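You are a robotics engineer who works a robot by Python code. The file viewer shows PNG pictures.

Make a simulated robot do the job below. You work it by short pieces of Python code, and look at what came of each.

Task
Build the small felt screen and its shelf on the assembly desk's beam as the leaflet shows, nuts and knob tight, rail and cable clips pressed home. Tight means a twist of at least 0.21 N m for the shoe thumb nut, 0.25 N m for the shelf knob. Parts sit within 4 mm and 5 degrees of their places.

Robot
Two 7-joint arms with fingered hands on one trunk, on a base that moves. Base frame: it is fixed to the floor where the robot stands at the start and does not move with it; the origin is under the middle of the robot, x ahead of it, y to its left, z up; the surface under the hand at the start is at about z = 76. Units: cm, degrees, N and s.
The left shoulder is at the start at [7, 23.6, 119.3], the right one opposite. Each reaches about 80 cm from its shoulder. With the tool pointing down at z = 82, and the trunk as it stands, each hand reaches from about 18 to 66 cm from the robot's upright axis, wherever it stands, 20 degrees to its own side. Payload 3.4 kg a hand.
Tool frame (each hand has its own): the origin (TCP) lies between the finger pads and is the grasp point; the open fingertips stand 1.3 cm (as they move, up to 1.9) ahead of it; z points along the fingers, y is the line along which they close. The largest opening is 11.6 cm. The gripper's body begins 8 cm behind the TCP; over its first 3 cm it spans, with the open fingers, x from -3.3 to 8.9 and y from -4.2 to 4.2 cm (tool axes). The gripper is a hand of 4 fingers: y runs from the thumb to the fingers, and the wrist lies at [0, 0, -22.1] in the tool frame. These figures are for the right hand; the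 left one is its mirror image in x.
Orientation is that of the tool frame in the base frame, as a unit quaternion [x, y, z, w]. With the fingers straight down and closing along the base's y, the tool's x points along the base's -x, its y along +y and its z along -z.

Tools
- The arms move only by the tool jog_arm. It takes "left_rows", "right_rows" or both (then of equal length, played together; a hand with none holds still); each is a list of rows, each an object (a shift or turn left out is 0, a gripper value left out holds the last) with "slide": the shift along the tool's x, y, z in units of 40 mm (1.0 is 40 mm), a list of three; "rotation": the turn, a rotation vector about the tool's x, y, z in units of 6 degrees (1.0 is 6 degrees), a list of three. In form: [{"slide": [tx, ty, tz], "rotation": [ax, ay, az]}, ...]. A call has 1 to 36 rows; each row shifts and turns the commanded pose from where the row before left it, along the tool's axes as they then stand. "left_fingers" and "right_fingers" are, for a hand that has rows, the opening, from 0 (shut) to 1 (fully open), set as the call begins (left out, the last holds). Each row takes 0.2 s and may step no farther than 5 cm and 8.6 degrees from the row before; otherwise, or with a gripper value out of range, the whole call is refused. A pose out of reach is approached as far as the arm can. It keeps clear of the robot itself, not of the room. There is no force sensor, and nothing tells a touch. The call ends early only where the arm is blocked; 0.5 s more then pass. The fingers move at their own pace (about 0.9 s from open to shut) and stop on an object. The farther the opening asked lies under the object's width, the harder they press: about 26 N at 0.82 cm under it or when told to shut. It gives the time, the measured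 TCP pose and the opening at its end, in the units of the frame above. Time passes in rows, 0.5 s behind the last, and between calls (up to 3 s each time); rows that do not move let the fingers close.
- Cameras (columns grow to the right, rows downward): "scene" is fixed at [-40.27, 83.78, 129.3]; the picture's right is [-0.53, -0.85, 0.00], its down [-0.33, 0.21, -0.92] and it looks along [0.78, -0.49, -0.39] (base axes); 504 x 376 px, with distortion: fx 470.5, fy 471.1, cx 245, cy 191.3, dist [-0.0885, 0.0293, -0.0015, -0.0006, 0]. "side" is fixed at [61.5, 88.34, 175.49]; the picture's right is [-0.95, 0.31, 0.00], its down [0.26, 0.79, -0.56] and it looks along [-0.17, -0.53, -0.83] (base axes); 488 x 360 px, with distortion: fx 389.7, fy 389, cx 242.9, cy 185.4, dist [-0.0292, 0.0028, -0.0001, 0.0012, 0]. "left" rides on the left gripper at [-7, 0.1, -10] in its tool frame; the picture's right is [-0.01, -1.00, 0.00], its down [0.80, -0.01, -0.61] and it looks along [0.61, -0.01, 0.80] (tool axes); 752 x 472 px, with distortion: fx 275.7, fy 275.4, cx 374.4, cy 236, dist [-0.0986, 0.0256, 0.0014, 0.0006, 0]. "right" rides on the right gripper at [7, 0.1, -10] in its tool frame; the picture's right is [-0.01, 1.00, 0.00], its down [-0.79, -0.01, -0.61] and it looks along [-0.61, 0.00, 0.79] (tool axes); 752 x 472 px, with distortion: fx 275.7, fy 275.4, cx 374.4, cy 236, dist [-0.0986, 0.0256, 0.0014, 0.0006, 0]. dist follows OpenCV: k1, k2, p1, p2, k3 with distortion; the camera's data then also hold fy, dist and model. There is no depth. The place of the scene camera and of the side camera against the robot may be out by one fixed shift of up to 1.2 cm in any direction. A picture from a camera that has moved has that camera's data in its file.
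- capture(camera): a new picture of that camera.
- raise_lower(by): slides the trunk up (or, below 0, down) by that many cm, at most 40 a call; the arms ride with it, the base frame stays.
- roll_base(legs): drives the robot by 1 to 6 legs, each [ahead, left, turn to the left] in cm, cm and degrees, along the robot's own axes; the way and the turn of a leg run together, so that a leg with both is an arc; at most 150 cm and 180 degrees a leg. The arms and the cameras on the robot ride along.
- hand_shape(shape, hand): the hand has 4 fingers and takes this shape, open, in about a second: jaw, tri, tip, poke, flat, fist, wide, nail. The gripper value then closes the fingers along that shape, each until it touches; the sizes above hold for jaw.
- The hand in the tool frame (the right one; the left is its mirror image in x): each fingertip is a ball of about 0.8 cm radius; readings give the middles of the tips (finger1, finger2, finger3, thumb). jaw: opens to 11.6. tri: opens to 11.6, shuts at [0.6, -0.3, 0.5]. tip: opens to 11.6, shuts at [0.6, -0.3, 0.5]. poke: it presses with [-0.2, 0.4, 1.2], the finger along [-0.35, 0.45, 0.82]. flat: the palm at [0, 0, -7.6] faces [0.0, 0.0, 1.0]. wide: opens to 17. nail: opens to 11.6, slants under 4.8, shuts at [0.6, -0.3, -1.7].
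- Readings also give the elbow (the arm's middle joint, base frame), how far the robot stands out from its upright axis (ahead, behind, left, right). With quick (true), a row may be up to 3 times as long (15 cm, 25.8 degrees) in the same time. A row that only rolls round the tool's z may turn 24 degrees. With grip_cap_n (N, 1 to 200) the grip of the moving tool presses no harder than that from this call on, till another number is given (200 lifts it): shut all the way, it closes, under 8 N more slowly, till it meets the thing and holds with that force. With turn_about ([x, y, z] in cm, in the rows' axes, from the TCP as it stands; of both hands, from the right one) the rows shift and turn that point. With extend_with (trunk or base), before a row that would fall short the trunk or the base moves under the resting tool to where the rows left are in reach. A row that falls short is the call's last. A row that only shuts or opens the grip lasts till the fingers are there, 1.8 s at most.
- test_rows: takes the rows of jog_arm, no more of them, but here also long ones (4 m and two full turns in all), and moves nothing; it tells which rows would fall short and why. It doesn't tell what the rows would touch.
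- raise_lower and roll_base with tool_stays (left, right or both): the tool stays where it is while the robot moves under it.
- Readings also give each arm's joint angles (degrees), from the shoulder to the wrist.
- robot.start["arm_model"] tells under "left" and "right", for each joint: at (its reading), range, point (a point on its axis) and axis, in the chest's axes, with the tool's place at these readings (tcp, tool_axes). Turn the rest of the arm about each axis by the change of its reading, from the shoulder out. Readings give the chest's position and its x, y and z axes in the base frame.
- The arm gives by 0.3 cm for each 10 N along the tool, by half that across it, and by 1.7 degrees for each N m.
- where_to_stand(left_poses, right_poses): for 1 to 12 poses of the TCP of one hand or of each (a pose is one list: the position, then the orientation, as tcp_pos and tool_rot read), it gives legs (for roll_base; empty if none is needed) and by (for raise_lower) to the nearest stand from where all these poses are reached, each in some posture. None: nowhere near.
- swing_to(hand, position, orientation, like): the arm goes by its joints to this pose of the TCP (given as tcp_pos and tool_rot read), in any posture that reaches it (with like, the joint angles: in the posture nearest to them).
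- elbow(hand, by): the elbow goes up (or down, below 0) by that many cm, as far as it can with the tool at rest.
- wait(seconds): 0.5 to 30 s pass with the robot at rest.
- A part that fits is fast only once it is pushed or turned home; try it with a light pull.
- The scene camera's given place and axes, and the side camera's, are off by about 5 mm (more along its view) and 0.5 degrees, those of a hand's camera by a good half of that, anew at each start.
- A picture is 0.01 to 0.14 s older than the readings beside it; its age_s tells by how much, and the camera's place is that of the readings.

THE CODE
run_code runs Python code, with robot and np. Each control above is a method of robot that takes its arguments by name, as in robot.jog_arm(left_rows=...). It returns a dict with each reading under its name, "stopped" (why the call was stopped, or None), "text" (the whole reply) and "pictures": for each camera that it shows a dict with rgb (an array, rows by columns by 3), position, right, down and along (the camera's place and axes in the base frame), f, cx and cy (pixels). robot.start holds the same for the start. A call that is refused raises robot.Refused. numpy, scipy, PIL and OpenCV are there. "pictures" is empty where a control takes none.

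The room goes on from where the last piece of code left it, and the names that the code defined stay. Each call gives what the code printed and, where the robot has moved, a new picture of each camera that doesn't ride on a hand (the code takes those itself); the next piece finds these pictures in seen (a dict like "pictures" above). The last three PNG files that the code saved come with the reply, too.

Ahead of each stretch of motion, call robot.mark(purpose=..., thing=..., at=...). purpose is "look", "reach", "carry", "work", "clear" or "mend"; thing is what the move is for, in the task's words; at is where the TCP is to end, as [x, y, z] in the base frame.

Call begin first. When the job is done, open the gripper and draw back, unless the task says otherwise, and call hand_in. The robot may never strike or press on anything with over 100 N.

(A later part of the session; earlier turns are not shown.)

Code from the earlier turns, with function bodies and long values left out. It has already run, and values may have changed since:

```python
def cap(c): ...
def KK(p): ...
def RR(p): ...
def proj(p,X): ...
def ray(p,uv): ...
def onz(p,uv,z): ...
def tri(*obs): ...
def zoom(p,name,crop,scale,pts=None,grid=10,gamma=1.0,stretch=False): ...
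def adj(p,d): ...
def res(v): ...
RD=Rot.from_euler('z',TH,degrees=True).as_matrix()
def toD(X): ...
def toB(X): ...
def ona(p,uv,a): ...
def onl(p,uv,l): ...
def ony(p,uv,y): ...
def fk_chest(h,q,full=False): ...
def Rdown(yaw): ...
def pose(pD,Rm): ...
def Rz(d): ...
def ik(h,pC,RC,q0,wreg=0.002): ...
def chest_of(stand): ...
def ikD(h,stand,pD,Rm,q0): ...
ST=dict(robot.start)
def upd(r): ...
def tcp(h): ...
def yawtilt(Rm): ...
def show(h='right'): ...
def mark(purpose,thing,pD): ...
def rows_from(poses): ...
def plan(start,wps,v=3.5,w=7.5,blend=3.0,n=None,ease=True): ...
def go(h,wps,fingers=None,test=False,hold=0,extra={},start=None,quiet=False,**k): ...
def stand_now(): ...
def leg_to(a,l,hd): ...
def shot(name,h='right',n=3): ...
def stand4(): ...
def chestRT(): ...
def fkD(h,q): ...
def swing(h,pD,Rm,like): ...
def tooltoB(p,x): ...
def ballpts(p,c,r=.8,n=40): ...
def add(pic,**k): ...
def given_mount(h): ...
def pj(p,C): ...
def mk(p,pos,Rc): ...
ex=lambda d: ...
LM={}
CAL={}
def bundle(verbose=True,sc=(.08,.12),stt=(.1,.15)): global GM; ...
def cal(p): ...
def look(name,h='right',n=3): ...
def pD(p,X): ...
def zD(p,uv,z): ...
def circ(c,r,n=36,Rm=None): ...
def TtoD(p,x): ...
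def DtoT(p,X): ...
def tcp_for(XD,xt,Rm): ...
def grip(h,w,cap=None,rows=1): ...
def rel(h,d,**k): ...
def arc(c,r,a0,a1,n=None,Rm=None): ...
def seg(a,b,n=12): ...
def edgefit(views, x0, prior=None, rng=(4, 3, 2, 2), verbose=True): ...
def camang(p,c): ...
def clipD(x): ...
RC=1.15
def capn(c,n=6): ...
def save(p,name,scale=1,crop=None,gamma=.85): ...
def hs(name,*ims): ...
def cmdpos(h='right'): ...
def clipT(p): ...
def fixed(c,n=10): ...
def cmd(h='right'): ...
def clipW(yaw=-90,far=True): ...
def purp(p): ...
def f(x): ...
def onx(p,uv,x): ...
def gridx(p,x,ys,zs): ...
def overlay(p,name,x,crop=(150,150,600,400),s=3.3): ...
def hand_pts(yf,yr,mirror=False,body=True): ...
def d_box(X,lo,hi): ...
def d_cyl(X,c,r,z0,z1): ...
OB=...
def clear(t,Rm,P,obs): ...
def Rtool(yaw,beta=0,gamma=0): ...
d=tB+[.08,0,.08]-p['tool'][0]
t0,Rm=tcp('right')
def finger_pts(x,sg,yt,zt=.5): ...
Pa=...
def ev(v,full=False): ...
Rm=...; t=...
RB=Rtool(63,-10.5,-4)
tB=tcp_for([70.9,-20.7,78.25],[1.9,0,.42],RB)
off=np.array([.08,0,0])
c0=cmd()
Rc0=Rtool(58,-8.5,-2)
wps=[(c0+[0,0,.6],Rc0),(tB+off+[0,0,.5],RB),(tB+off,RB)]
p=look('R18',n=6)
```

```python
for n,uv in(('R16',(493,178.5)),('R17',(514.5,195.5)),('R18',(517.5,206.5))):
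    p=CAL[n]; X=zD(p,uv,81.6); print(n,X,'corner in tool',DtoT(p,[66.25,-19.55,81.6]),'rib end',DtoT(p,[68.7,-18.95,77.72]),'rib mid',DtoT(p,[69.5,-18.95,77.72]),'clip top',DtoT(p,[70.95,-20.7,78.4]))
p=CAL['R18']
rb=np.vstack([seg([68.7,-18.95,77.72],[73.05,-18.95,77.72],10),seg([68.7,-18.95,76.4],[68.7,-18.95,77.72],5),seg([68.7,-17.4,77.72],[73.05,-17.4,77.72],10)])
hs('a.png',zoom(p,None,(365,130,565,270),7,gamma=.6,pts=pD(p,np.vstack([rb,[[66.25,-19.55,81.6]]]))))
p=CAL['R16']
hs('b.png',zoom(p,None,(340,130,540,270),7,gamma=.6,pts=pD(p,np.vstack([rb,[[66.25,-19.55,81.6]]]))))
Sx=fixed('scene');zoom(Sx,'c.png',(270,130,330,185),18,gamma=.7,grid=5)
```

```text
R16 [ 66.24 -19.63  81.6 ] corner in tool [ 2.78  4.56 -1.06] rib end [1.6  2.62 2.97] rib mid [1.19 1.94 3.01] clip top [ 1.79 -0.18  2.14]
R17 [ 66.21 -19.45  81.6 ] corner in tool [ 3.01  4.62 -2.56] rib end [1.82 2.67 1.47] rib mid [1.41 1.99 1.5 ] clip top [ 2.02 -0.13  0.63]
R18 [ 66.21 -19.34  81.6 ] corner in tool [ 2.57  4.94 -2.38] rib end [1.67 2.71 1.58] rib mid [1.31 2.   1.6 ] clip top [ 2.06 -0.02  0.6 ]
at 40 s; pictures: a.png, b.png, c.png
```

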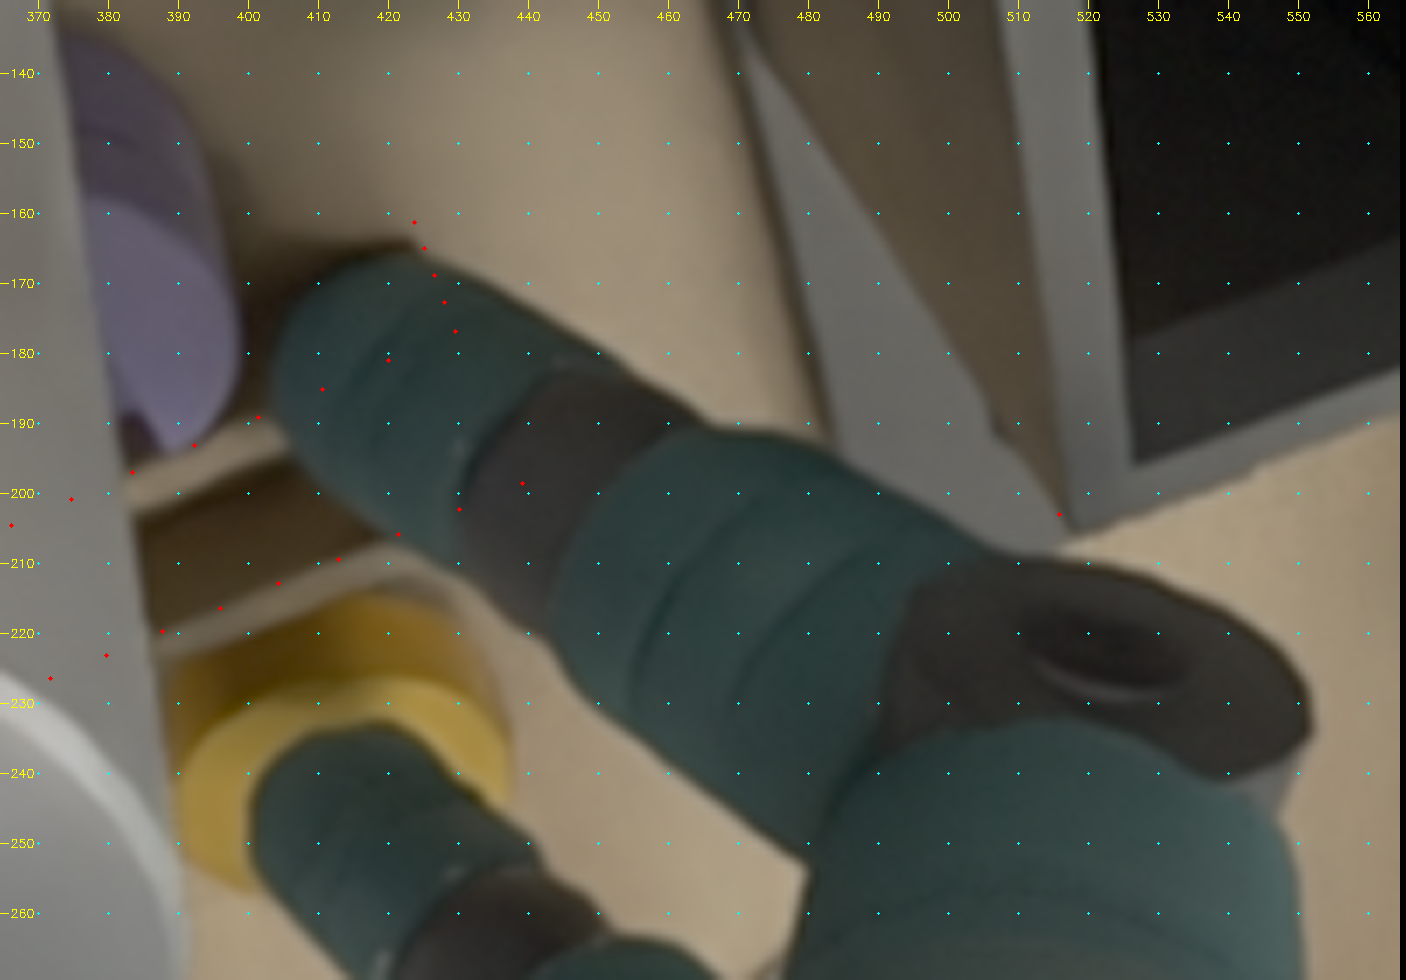

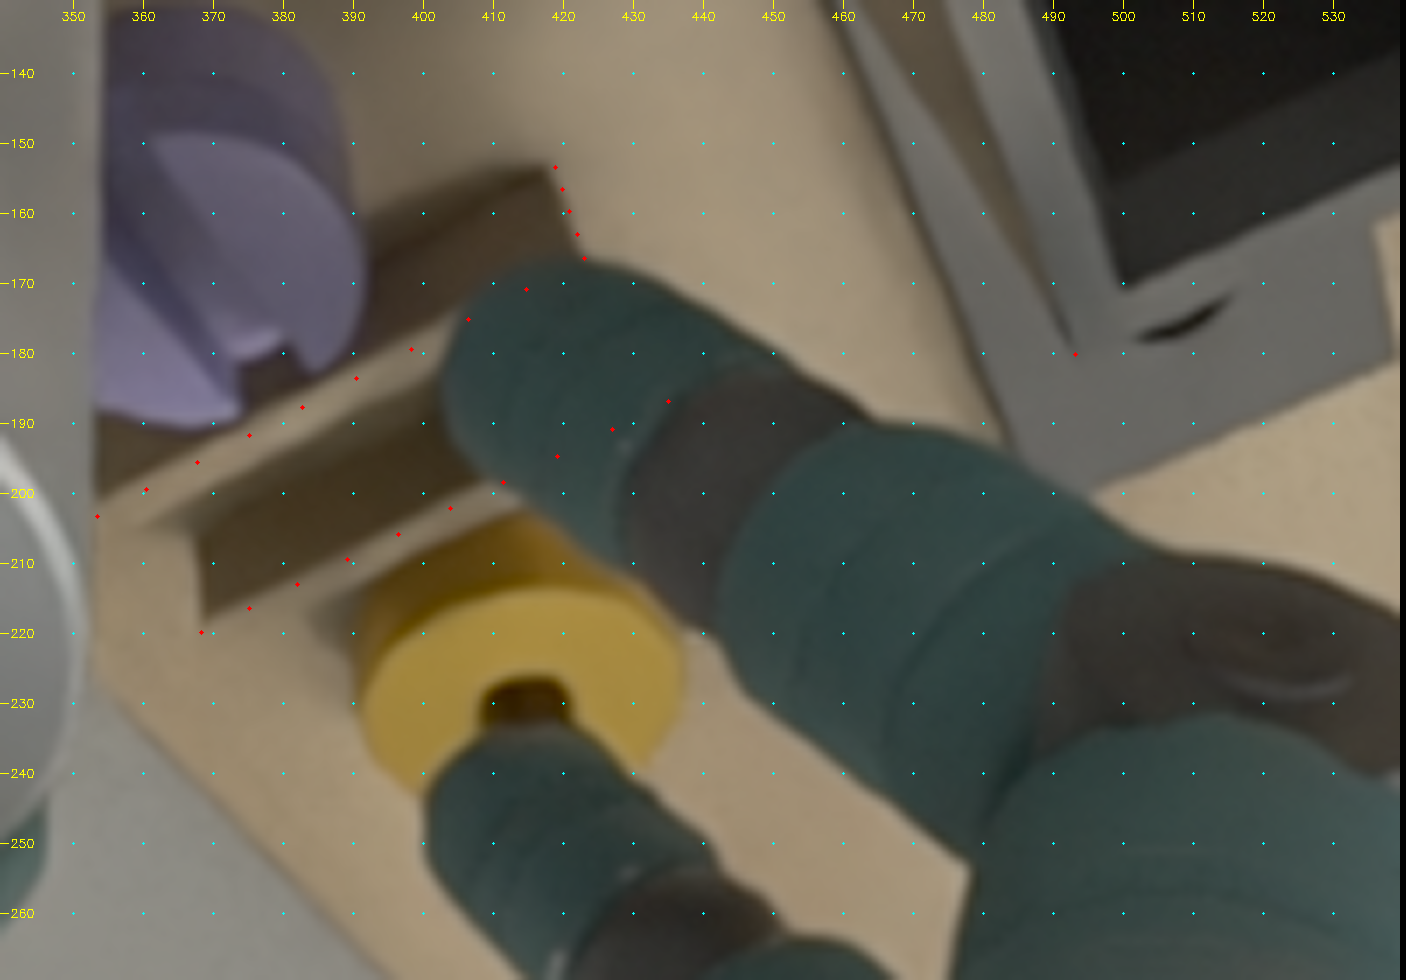

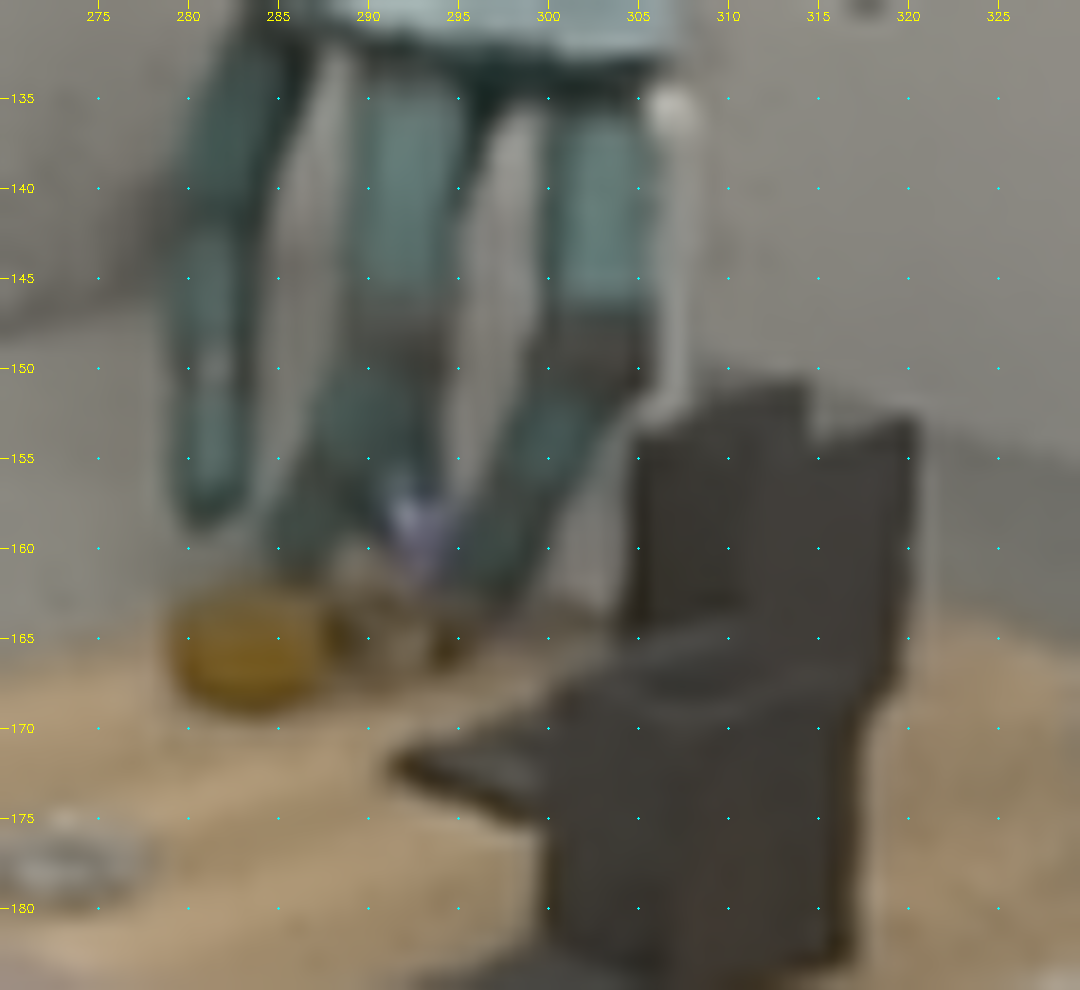

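```python
r=upd(robot.jog_arm(right_rows=[{'slide':[.1/4,0,0]},{'slide':[.1/4,0,0]},{},{}],right_fingers=1.9/11.6,grip_cap_n=6)); show()
p=look('R19',n=6); print(p['tool'][0]-tB,cmd()-tB,ST['right_fingertips'],'clip top',DtoT(p,[70.95,-20.7,78.4]))
print('sleeve',edgefit([(p,lambda x:[arc(x[:3],1.5,-200,-20)])],[70.9,-24.51,85.4],rng=(10,5,3,2)))
save(p,'a.png',2,gamma=.7)
```

```text
right t 40.9 pD [ 71.89 -19.21  79.22] rpy [  4.16 -10.73  62.86] w 2.05 q [56.3, 54.1, -64.3, 29.8, -85.2, 71.7, 20.9] elbow [ 42.44 -19.95 110.61] chest z 119.57
[ 0.12 -0.06  0.2 ] [-0.02 -0.16 -0.01] [[1.93, 1.93, 0.36], [-1.92, 0.99, 0.21], [-1.89, -1.0, 0.19], [1.81, -1.6, 0.39]] clip top [1.89 0.08 0.47]
fit [70.992, -24.534, 85.41] sd [0.007, 0.006, 0.01] med px 0.07
sleeve [ 70.99 -24.53  85.41]
at 41 s; pictures: scene, side, a.png
```

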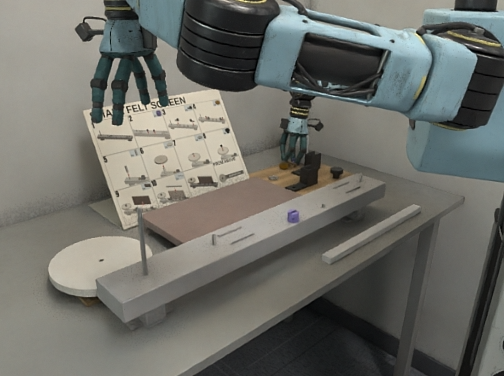

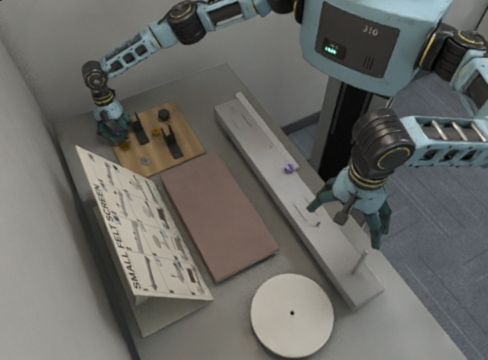

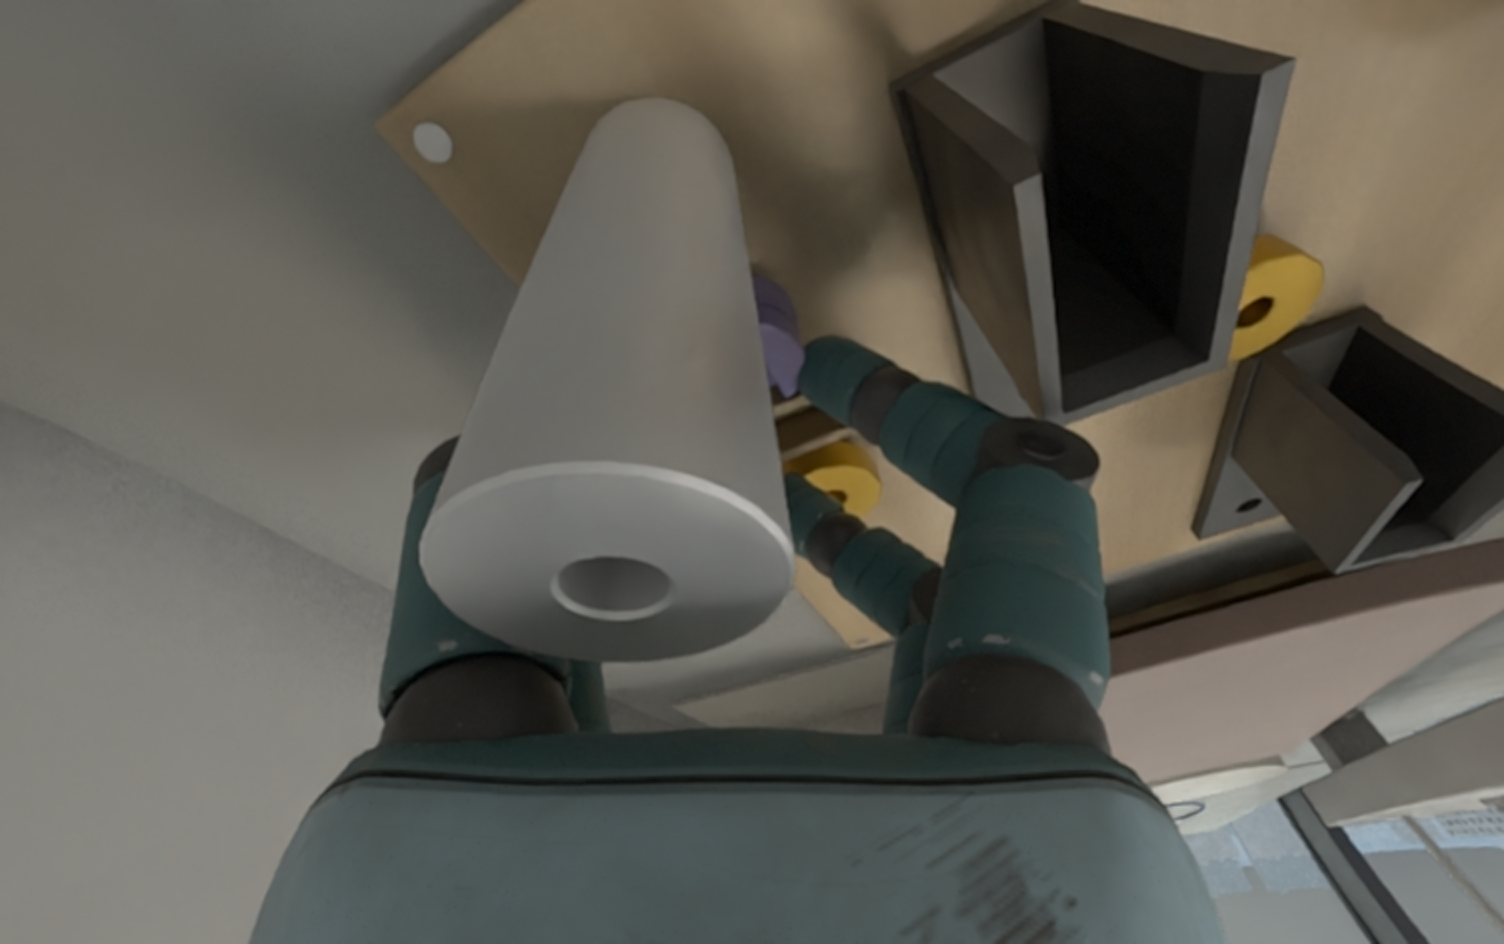

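```python
mark('carry','cable clip',[34.3,14.8,87.5])
t0,Rm=tcp('right')
go('right',[(t0+[0,0,1],None),(t0+[0.1,.5,3.2],None)],v=.9,blend=.5)
p=look('R20',n=6); print(p['tool'][0]-tB,ST['right_fingertips'])
save(p,'a.png',2,gamma=.7)
```

```text
right t 42.8 pD [ 71.82 -18.66  82.16] rpy [  4.24 -10.8   62.94] w 1.79 q [57.0, 59.8, -64.3, 40.2, -85.7, 73.9, 26.8] elbow [ 41.61 -22.12 111.95] chest z 119.67
[0.16 0.37 3.09] [[1.9, 1.92, 0.5], [-1.89, 1.49, 0.41], [-1.89, -1.5, 0.37], [1.81, -1.78, 0.5]]
at 43 s; pictures: scene, side, a.png
```

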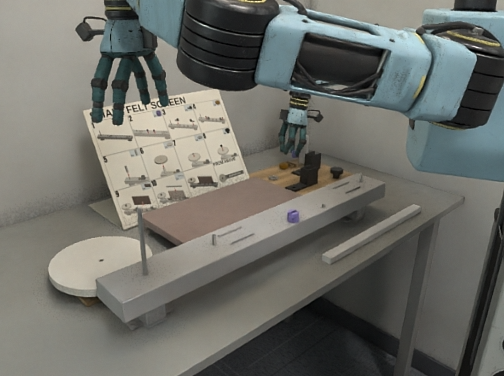

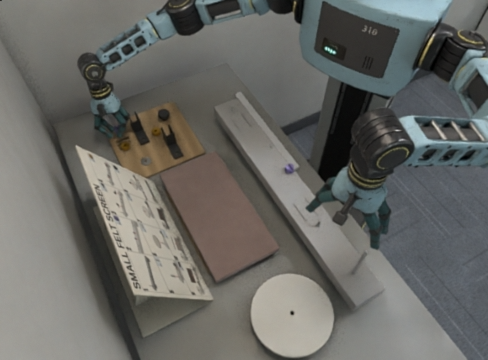

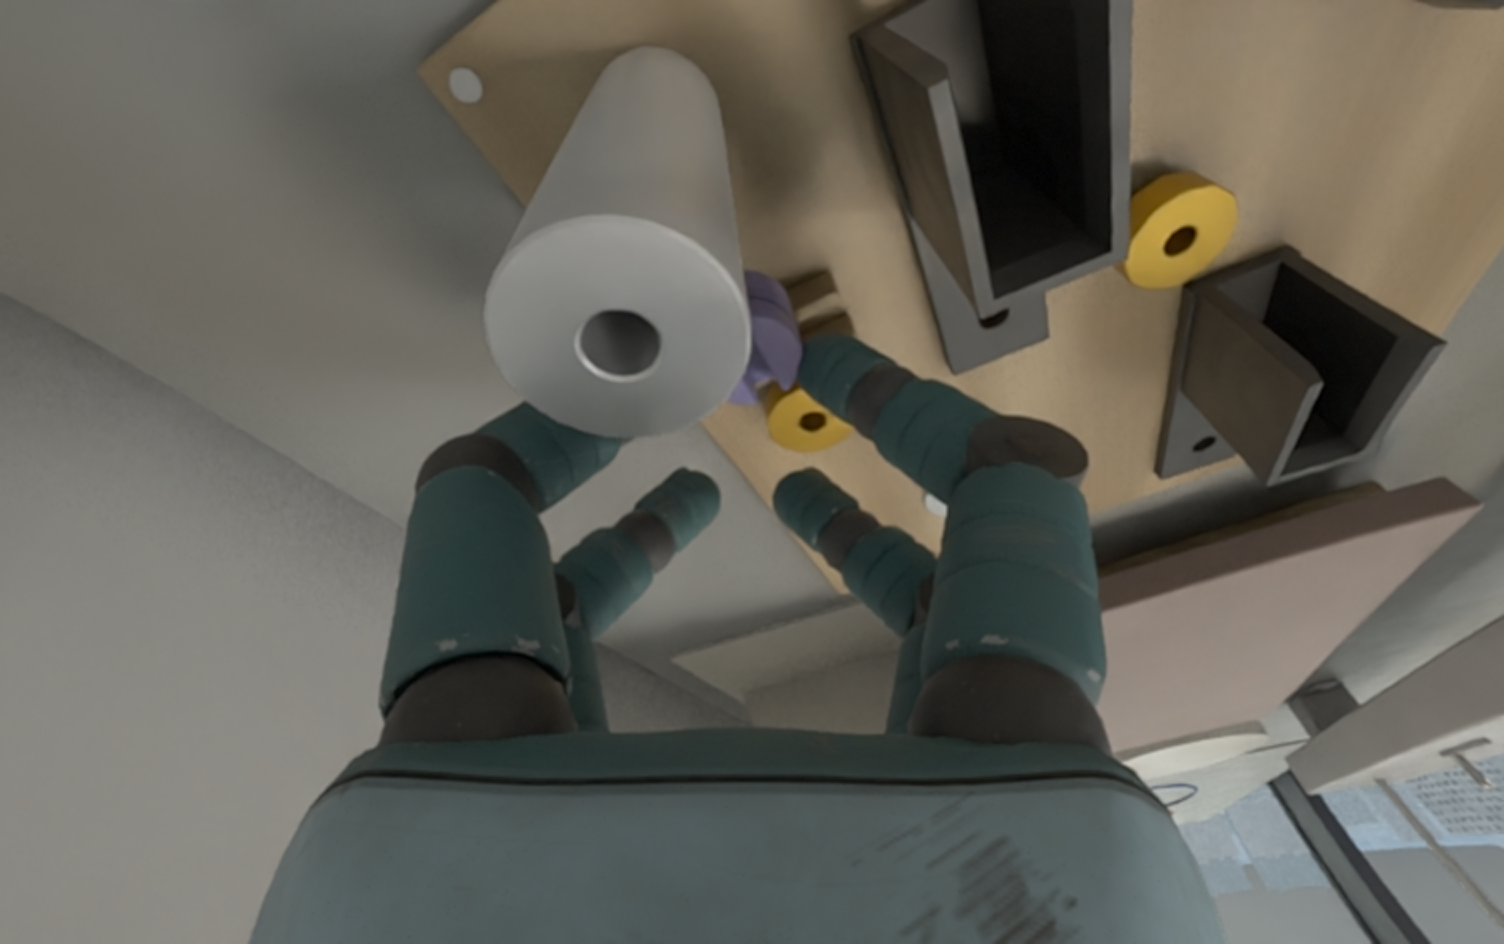

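```python
t0,Rm=tcp('right')
xb=DtoT(CAL['R19'],[70.95,-20.7,76.4])+[0,0,.1]; print(xb)
g=tcp_for([33.42,13.3,90.3],xb,RB); print(g)
wps=[(t0+[-.3,2.5,6],RB),(g+[5,-4,0.5],RB),(g,RB)]
go('right',wps,test=True,v=2.6,blend=5)
print(ikD('right',stand4(),g-[0,0,6],RB,[65,30,-80,120,-110,100,120]))
go('right',wps,v=2.6,blend=5,hold=1)
p=look('R21',n=10); print(p['tool'][0]-g,ST['right_fingertips'])
save(p,'a.png',2,gamma=.8); zoom(p,'b.png',(320,95,430,225),10,gamma=.8,pts=pD(p,circ(LM['peg1top'],.35,12)))
```

```text
[ 2.26 -0.06  2.53]
[34.32 14.82 93.2 ]
every row is in reach
right fingertips at the last pose, as now bent (base frame): [[28.4, 19.6, 92.4], [29.8, 23.1, 93.1], [32.7, 22.3, 92.9], [32.0, 18.8, 92.1]]
(array([  52.75,   50.53,  -80.36,  138.14, -124.94,   83.85,  137.  ]), np.float64(0.000664434513090518), array([ 42.06, -18.82, 108.28]))
right t 48.6 pD [34.26 14.58 93.24] rpy [  3.89 -10.69  62.98] w 1.89 q [57.4, 51.1, -72.1, 144.1, -114.4, 91.2, 139.7] elbow [ 43.08 -18.47 109.92] chest z 119.67
[-0.12 -0.33 -0.01] [[1.87, 2.02, 0.5], [-1.83, 1.67, 0.45], [-1.88, -1.71, 0.35], [1.81, -1.78, 0.5]]
at 49 s; pictures: scene, side, a.png, b.png
```

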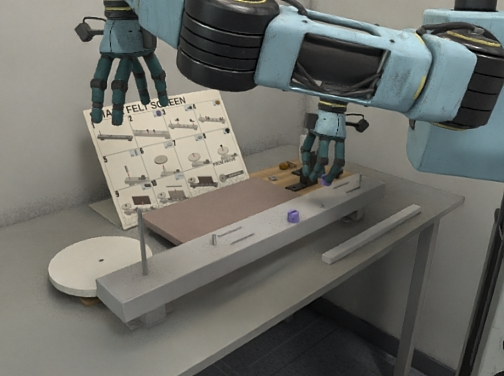

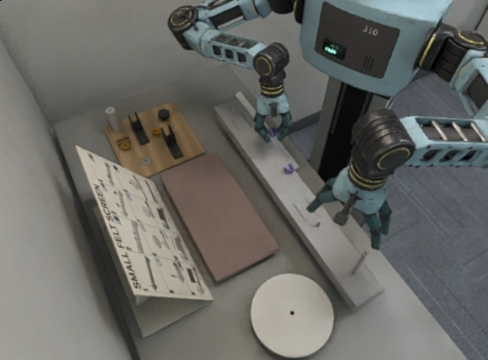

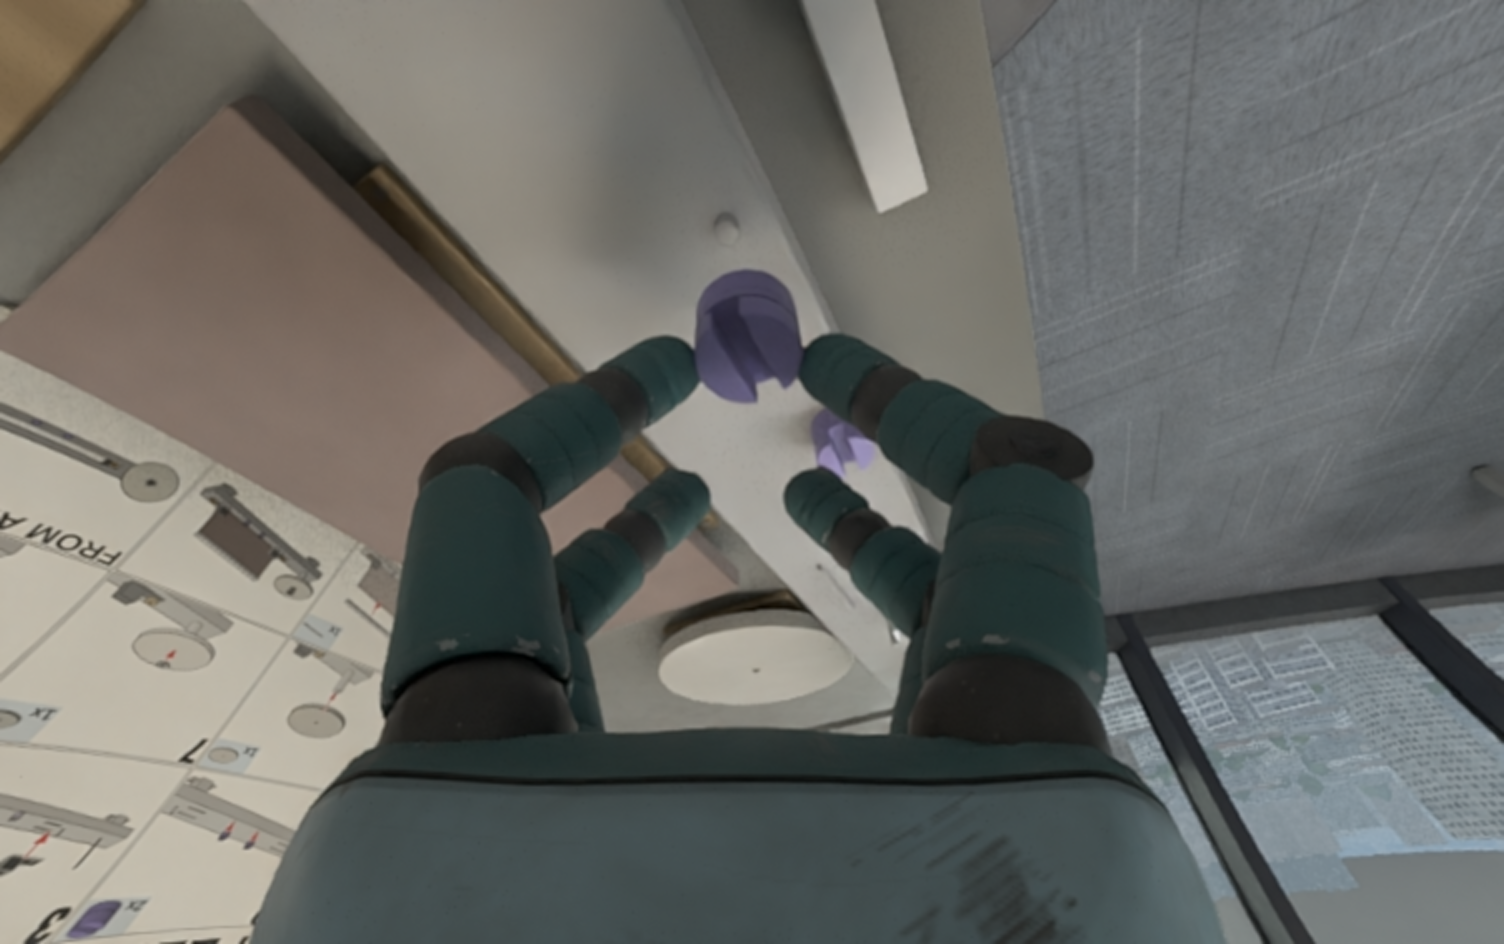

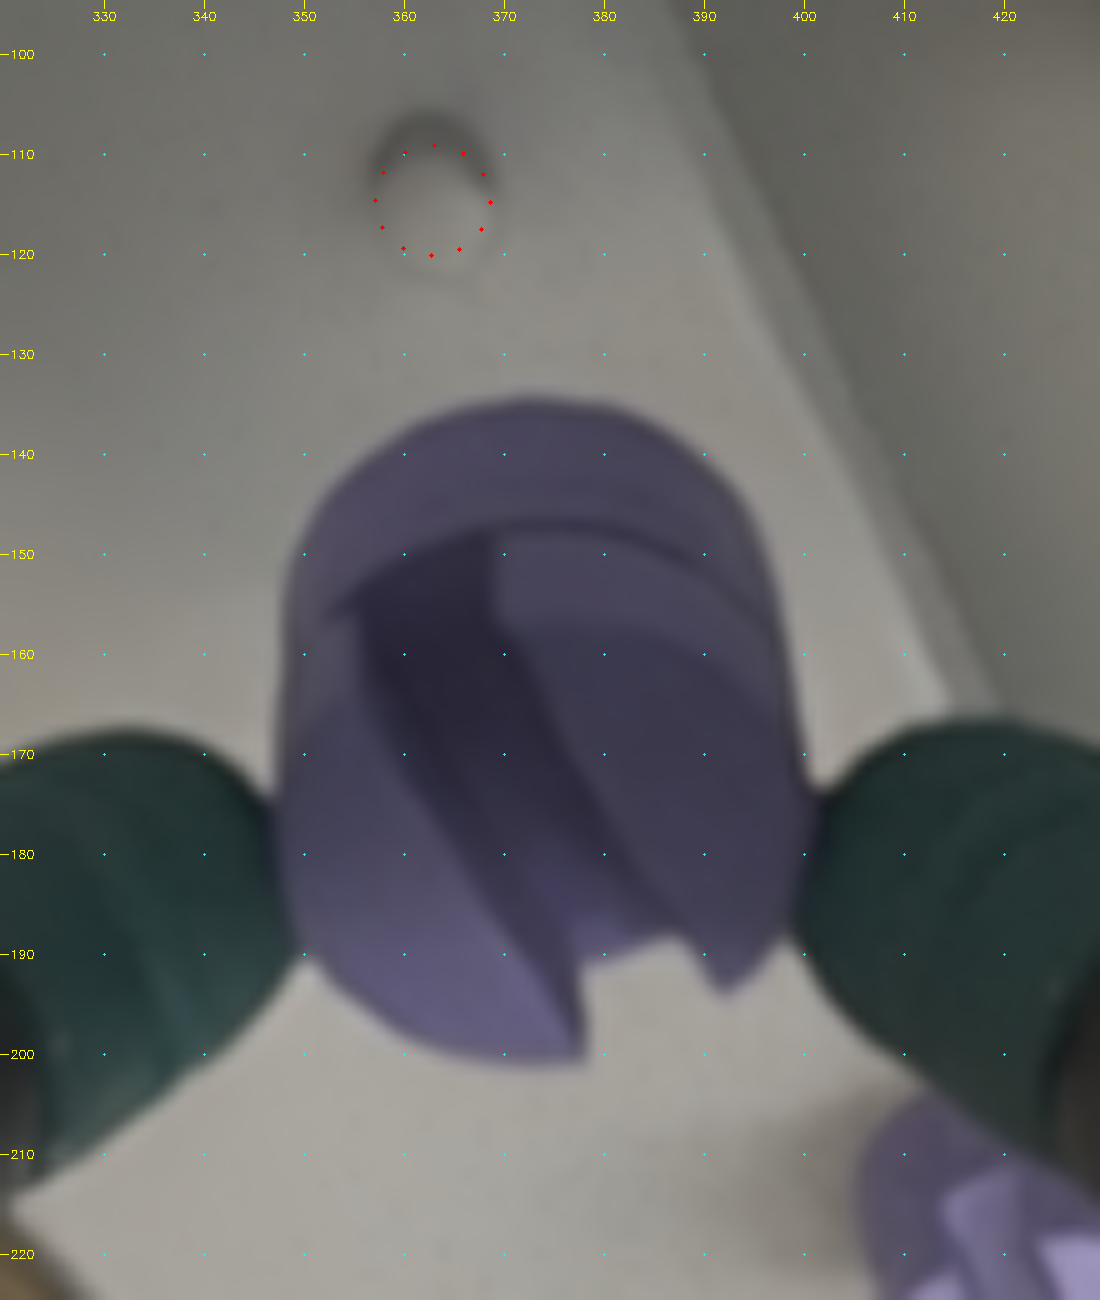

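```python
p=CAL['R21']
def clipF(x):
    Rm=ex([x[3],x[4],0])@Rz(-90+x[5]); b=np.array(x[:3]); t=b+Rm@[0,0,2.0]; m=b+Rm@[0,0,1.2]
    P=lambda u,v,w:b+Rm@[u,v,w]
    return [arc(t,RC,-80,-22,Rm=Rm),arc(t,RC,95,158,Rm=Rm),arc(t,RC,200,235,Rm=Rm),arc(b,RC,-105,50,Rm=Rm),arc(m,RC,-12,12,Rm=Rm),arc(m,RC,168,192,Rm=Rm),seg(P(-1,-.32,2),P(1,-.32,2)),seg(P(-1,.32,2),P(1,.32,2))]
b0=TtoD(p,xb)[0]; print(b0)
x=edgefit([(p,clipF)],list(b0)+[0,0,0],prior=[1,1,1,10,10,10],rng=(5,4,3,2,2))
pg=edgefit([(p,lambda x:[arc(x[:3],.38,0,354,24)])],list(zD(p,(362.8,115.8),85.5)),prior=[1,1,.01],rng=(1.5,1.5))
print('peg',zD(p,(362.8,115.8),85.5),'base edge',zD(p,(362.5,105.8),84.7))
a=zoom(p,None,(335,95,420,215),9,gamma=.7,pts=pD(p,np.vstack(clipF(x)+[circ(pg,.38,12)])))
b=zoom(p,None,(345,98,380,130),18,stretch=True,grid=5)
hs('a.png',a,b)
hs('b.png',zoom(p,None,(0,380,160,472),6,grid=0)[::-1,::-1],zoom(p,None,(395,195,445,245),10,gamma=.8))
```

```text
[33.3  12.98 90.28]
fit [33.154, 12.92, 90.374, 3.243, 1.058, -0.328] sd [0.01, 0.016, 0.027, 0.394, 0.278, 0.604] med px 0.14
fit [33.514, 12.944, 85.5] sd [0.011, 0.014, 0.01] med px 0.16
peg [33.44 12.91 85.5 ] base edge [33.29 12.65 84.7 ]
at 49 s; pictures: a.png, b.png
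```

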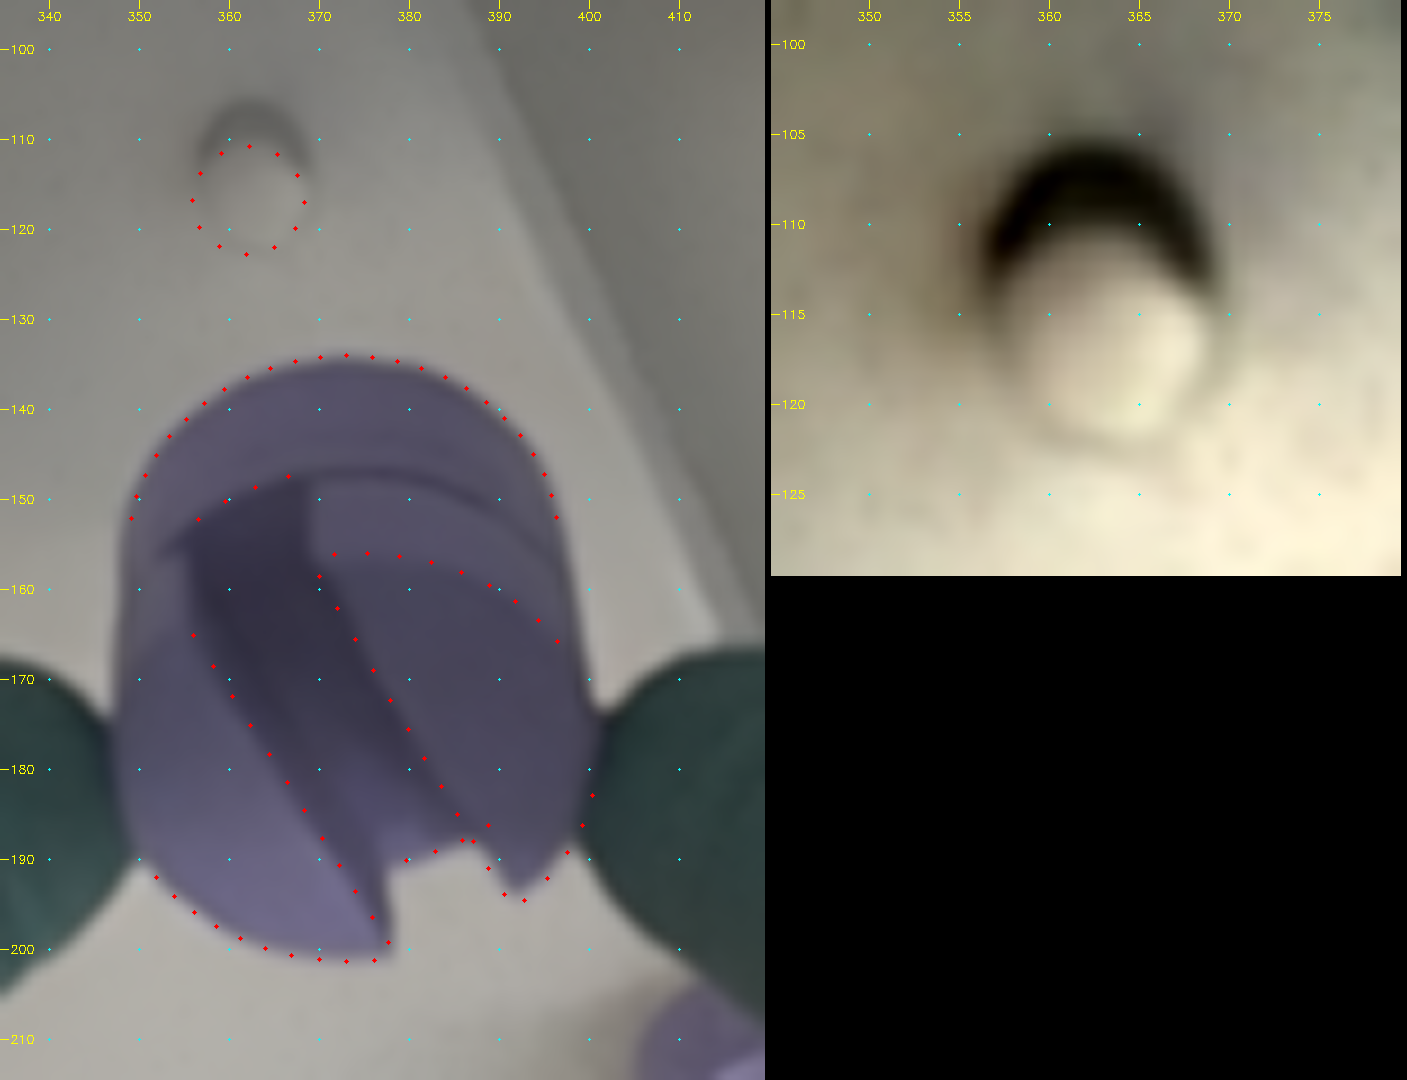

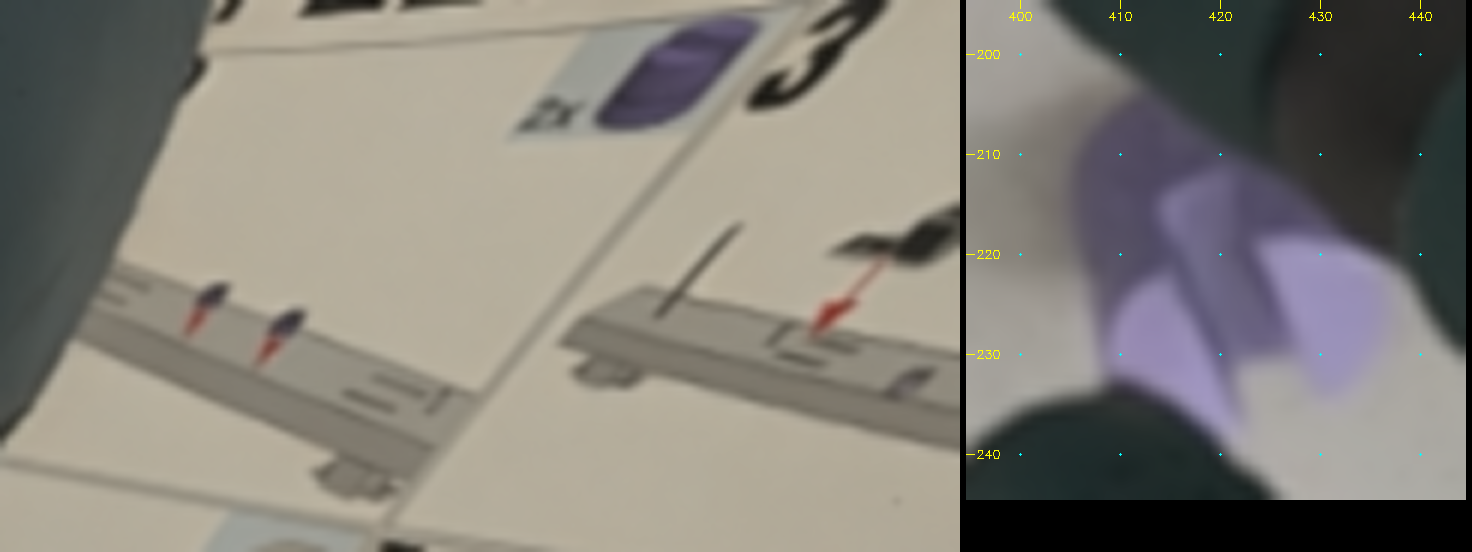

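```python
def objpose(p,now,tgt,drot=(0,0,0)):
    t,Rm=p['tool']; Q=ex(drot); return np.array(tgt,float)+Q@(t-np.array(now,float)),RD@Q@RD.T@Rm
PG=np.array([33.46,12.96,85.5]); dr=(-2.7,-.9,0)
w1=objpose(p,x[:3],PG+[0,0,2.2],dr); w2=objpose(p,x[:3],PG+[0,0,.3],dr)
go('right',[w1,w2],start=p['tool'],v=1.4,w=2,blend=1,hold=1)
xbT=DtoT(p,x[:3])
p=look('R22',n=8); print(p['tool'][0]-w2[0])
x=edgefit([(p,clipF)],list(TtoD(p,xbT)[0])+[0,0,0],prior=[1,1,1,10,10,10],rng=(5,4,3,2,2)); print(DtoT(p,x[:3]),xbT)
zoom(p,'a.png',(300,20,560,300),5,gamma=.7,grid=20,pts=pD(p,np.vstack(clipF(x)+[[LM['railLf'],LM['railLn']]])))
```

```text
right t 50.3 pD [34.4  14.6  88.48] rpy [ 1.91 -8.5  63.31] w 1.89 q [53.7, 48.8, -78.1, 139.4, -122.8, 89.9, 138.3] elbow [ 42.44 -17.54 108.19] chest z 119.67
[ 0.06 -0.08 -0.08]
fit [33.5, 12.885, 85.713, 0.601, 0.802, -0.902] sd [0.011, 0.017, 0.03, 0.417, 0.301, 0.533] med px 0.21
[2.36 0.07 2.43] [2.36 0.05 2.42]
at 50 s; pictures: scene, side, a.png
```

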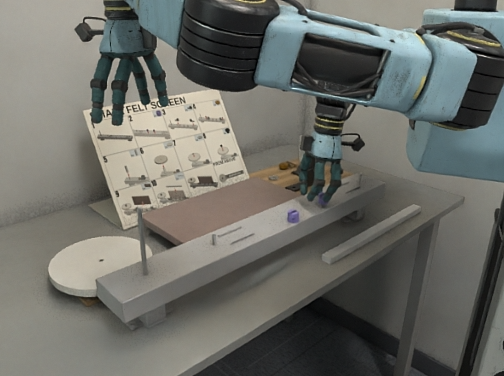

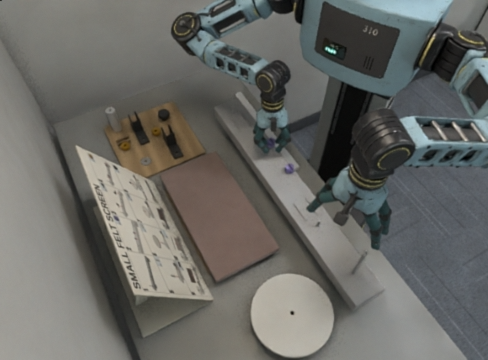

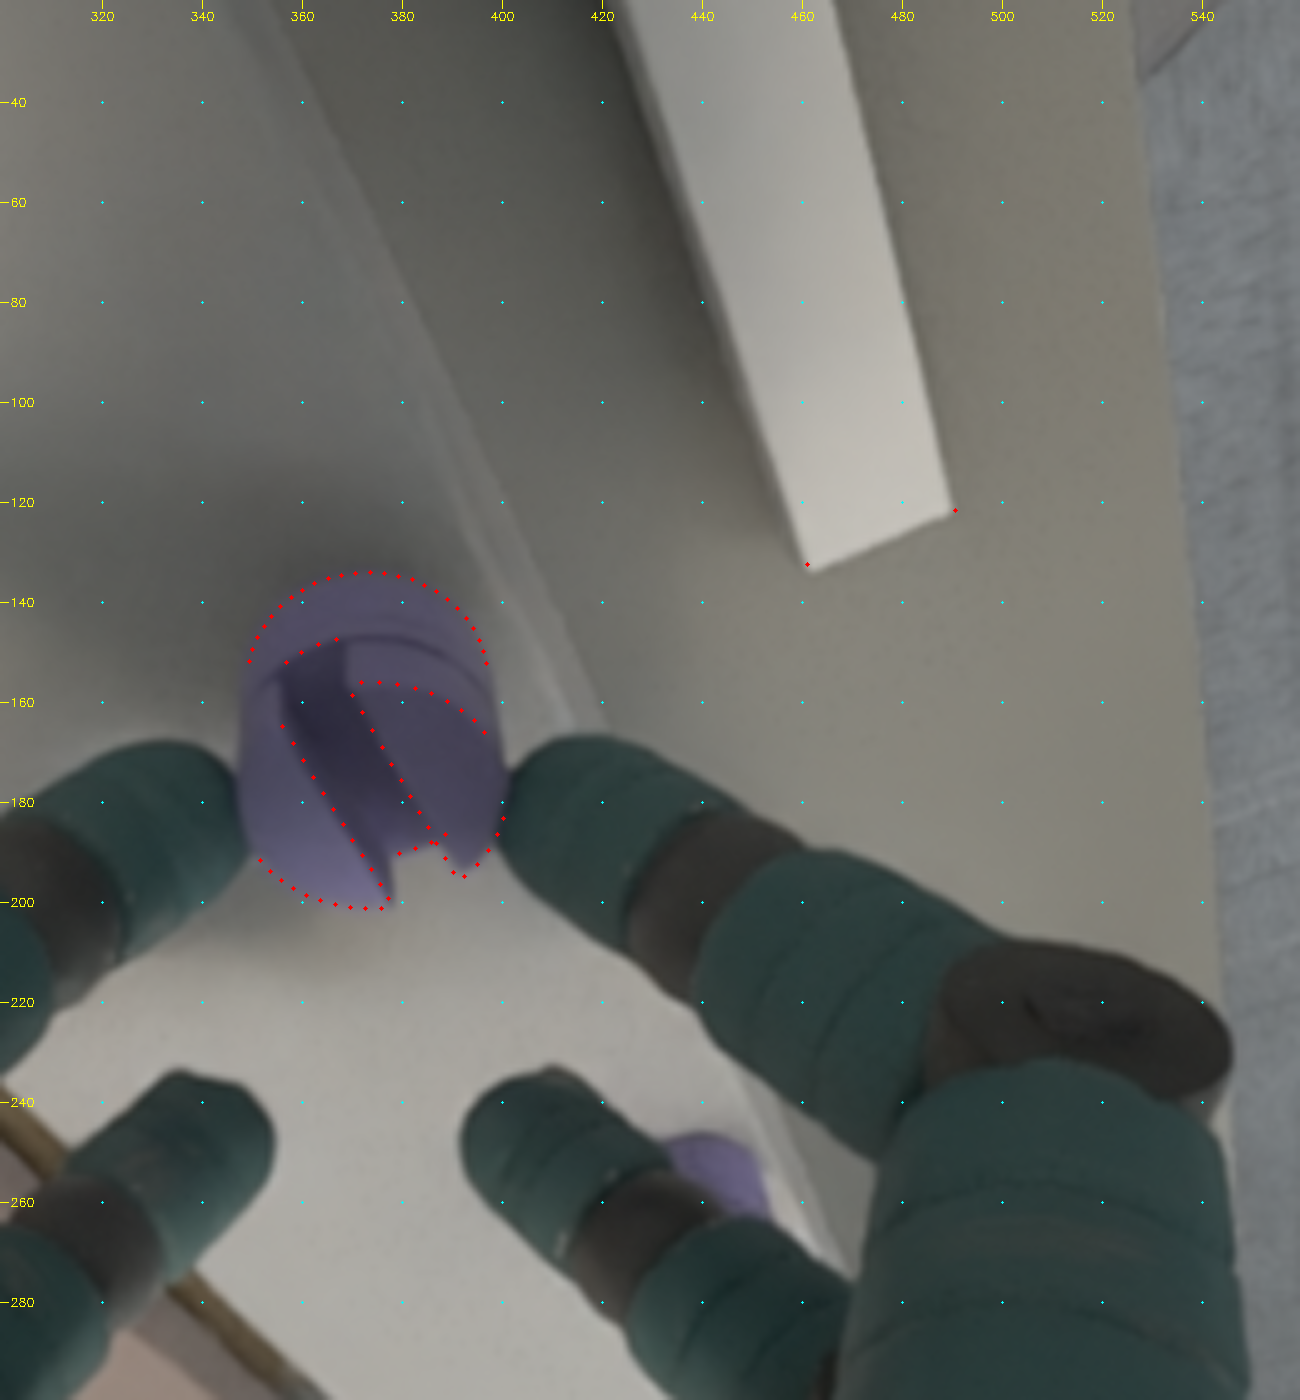

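```python
mark('work','cable clip',tcp('right')[0]-[0,0,1])
rel('right',[-.03,.05,-.9],n=4,hold=1); print('cmd',cmd())
p=look('R23',n=8); print(p['tool'][0],ST['right_fingertips'])
x=edgefit([(p,clipF)],list(TtoD(p,xbT)[0])+[0,0,0],prior=[1,1,1,10,10,10],rng=(5,4,3,2,2)); print(DtoT(p,x[:3]),xbT)
Sx=fixed('scene')
hs('a.png',zoom(p,None,(320,110,430,230),6,gamma=.7,pts=pD(p,np.vstack(clipF(x)))),zoom(Sx,None,(280,190,335,230),16,gamma=.8,grid=5))
```

```text
right t 51.5 pD [34.32 14.81 87.53] rpy [ 1.91 -8.5  63.31] w 1.89 q [52.7, 48.3, -79.3, 138.4, -124.7, 89.0, 138.1] elbow [ 42.1  -17.61 107.67] chest z 119.67
cmd [34.4  14.84 87.54]
[34.32 14.81 87.54] [[1.87, 2.02, 0.5], [-1.83, 1.67, 0.45], [-1.88, -1.71, 0.35], [1.81, -1.78, 0.5]]
fit [33.306, 13.036, 84.777, -2.45, 1.216, -0.678] sd [0.01, 0.015, 0.025, 0.394, 0.295, 0.492] med px 0.15
[2.43 0.03 2.43] [2.36 0.05 2.42]
at 52 s; pictures: scene, side, a.png
```

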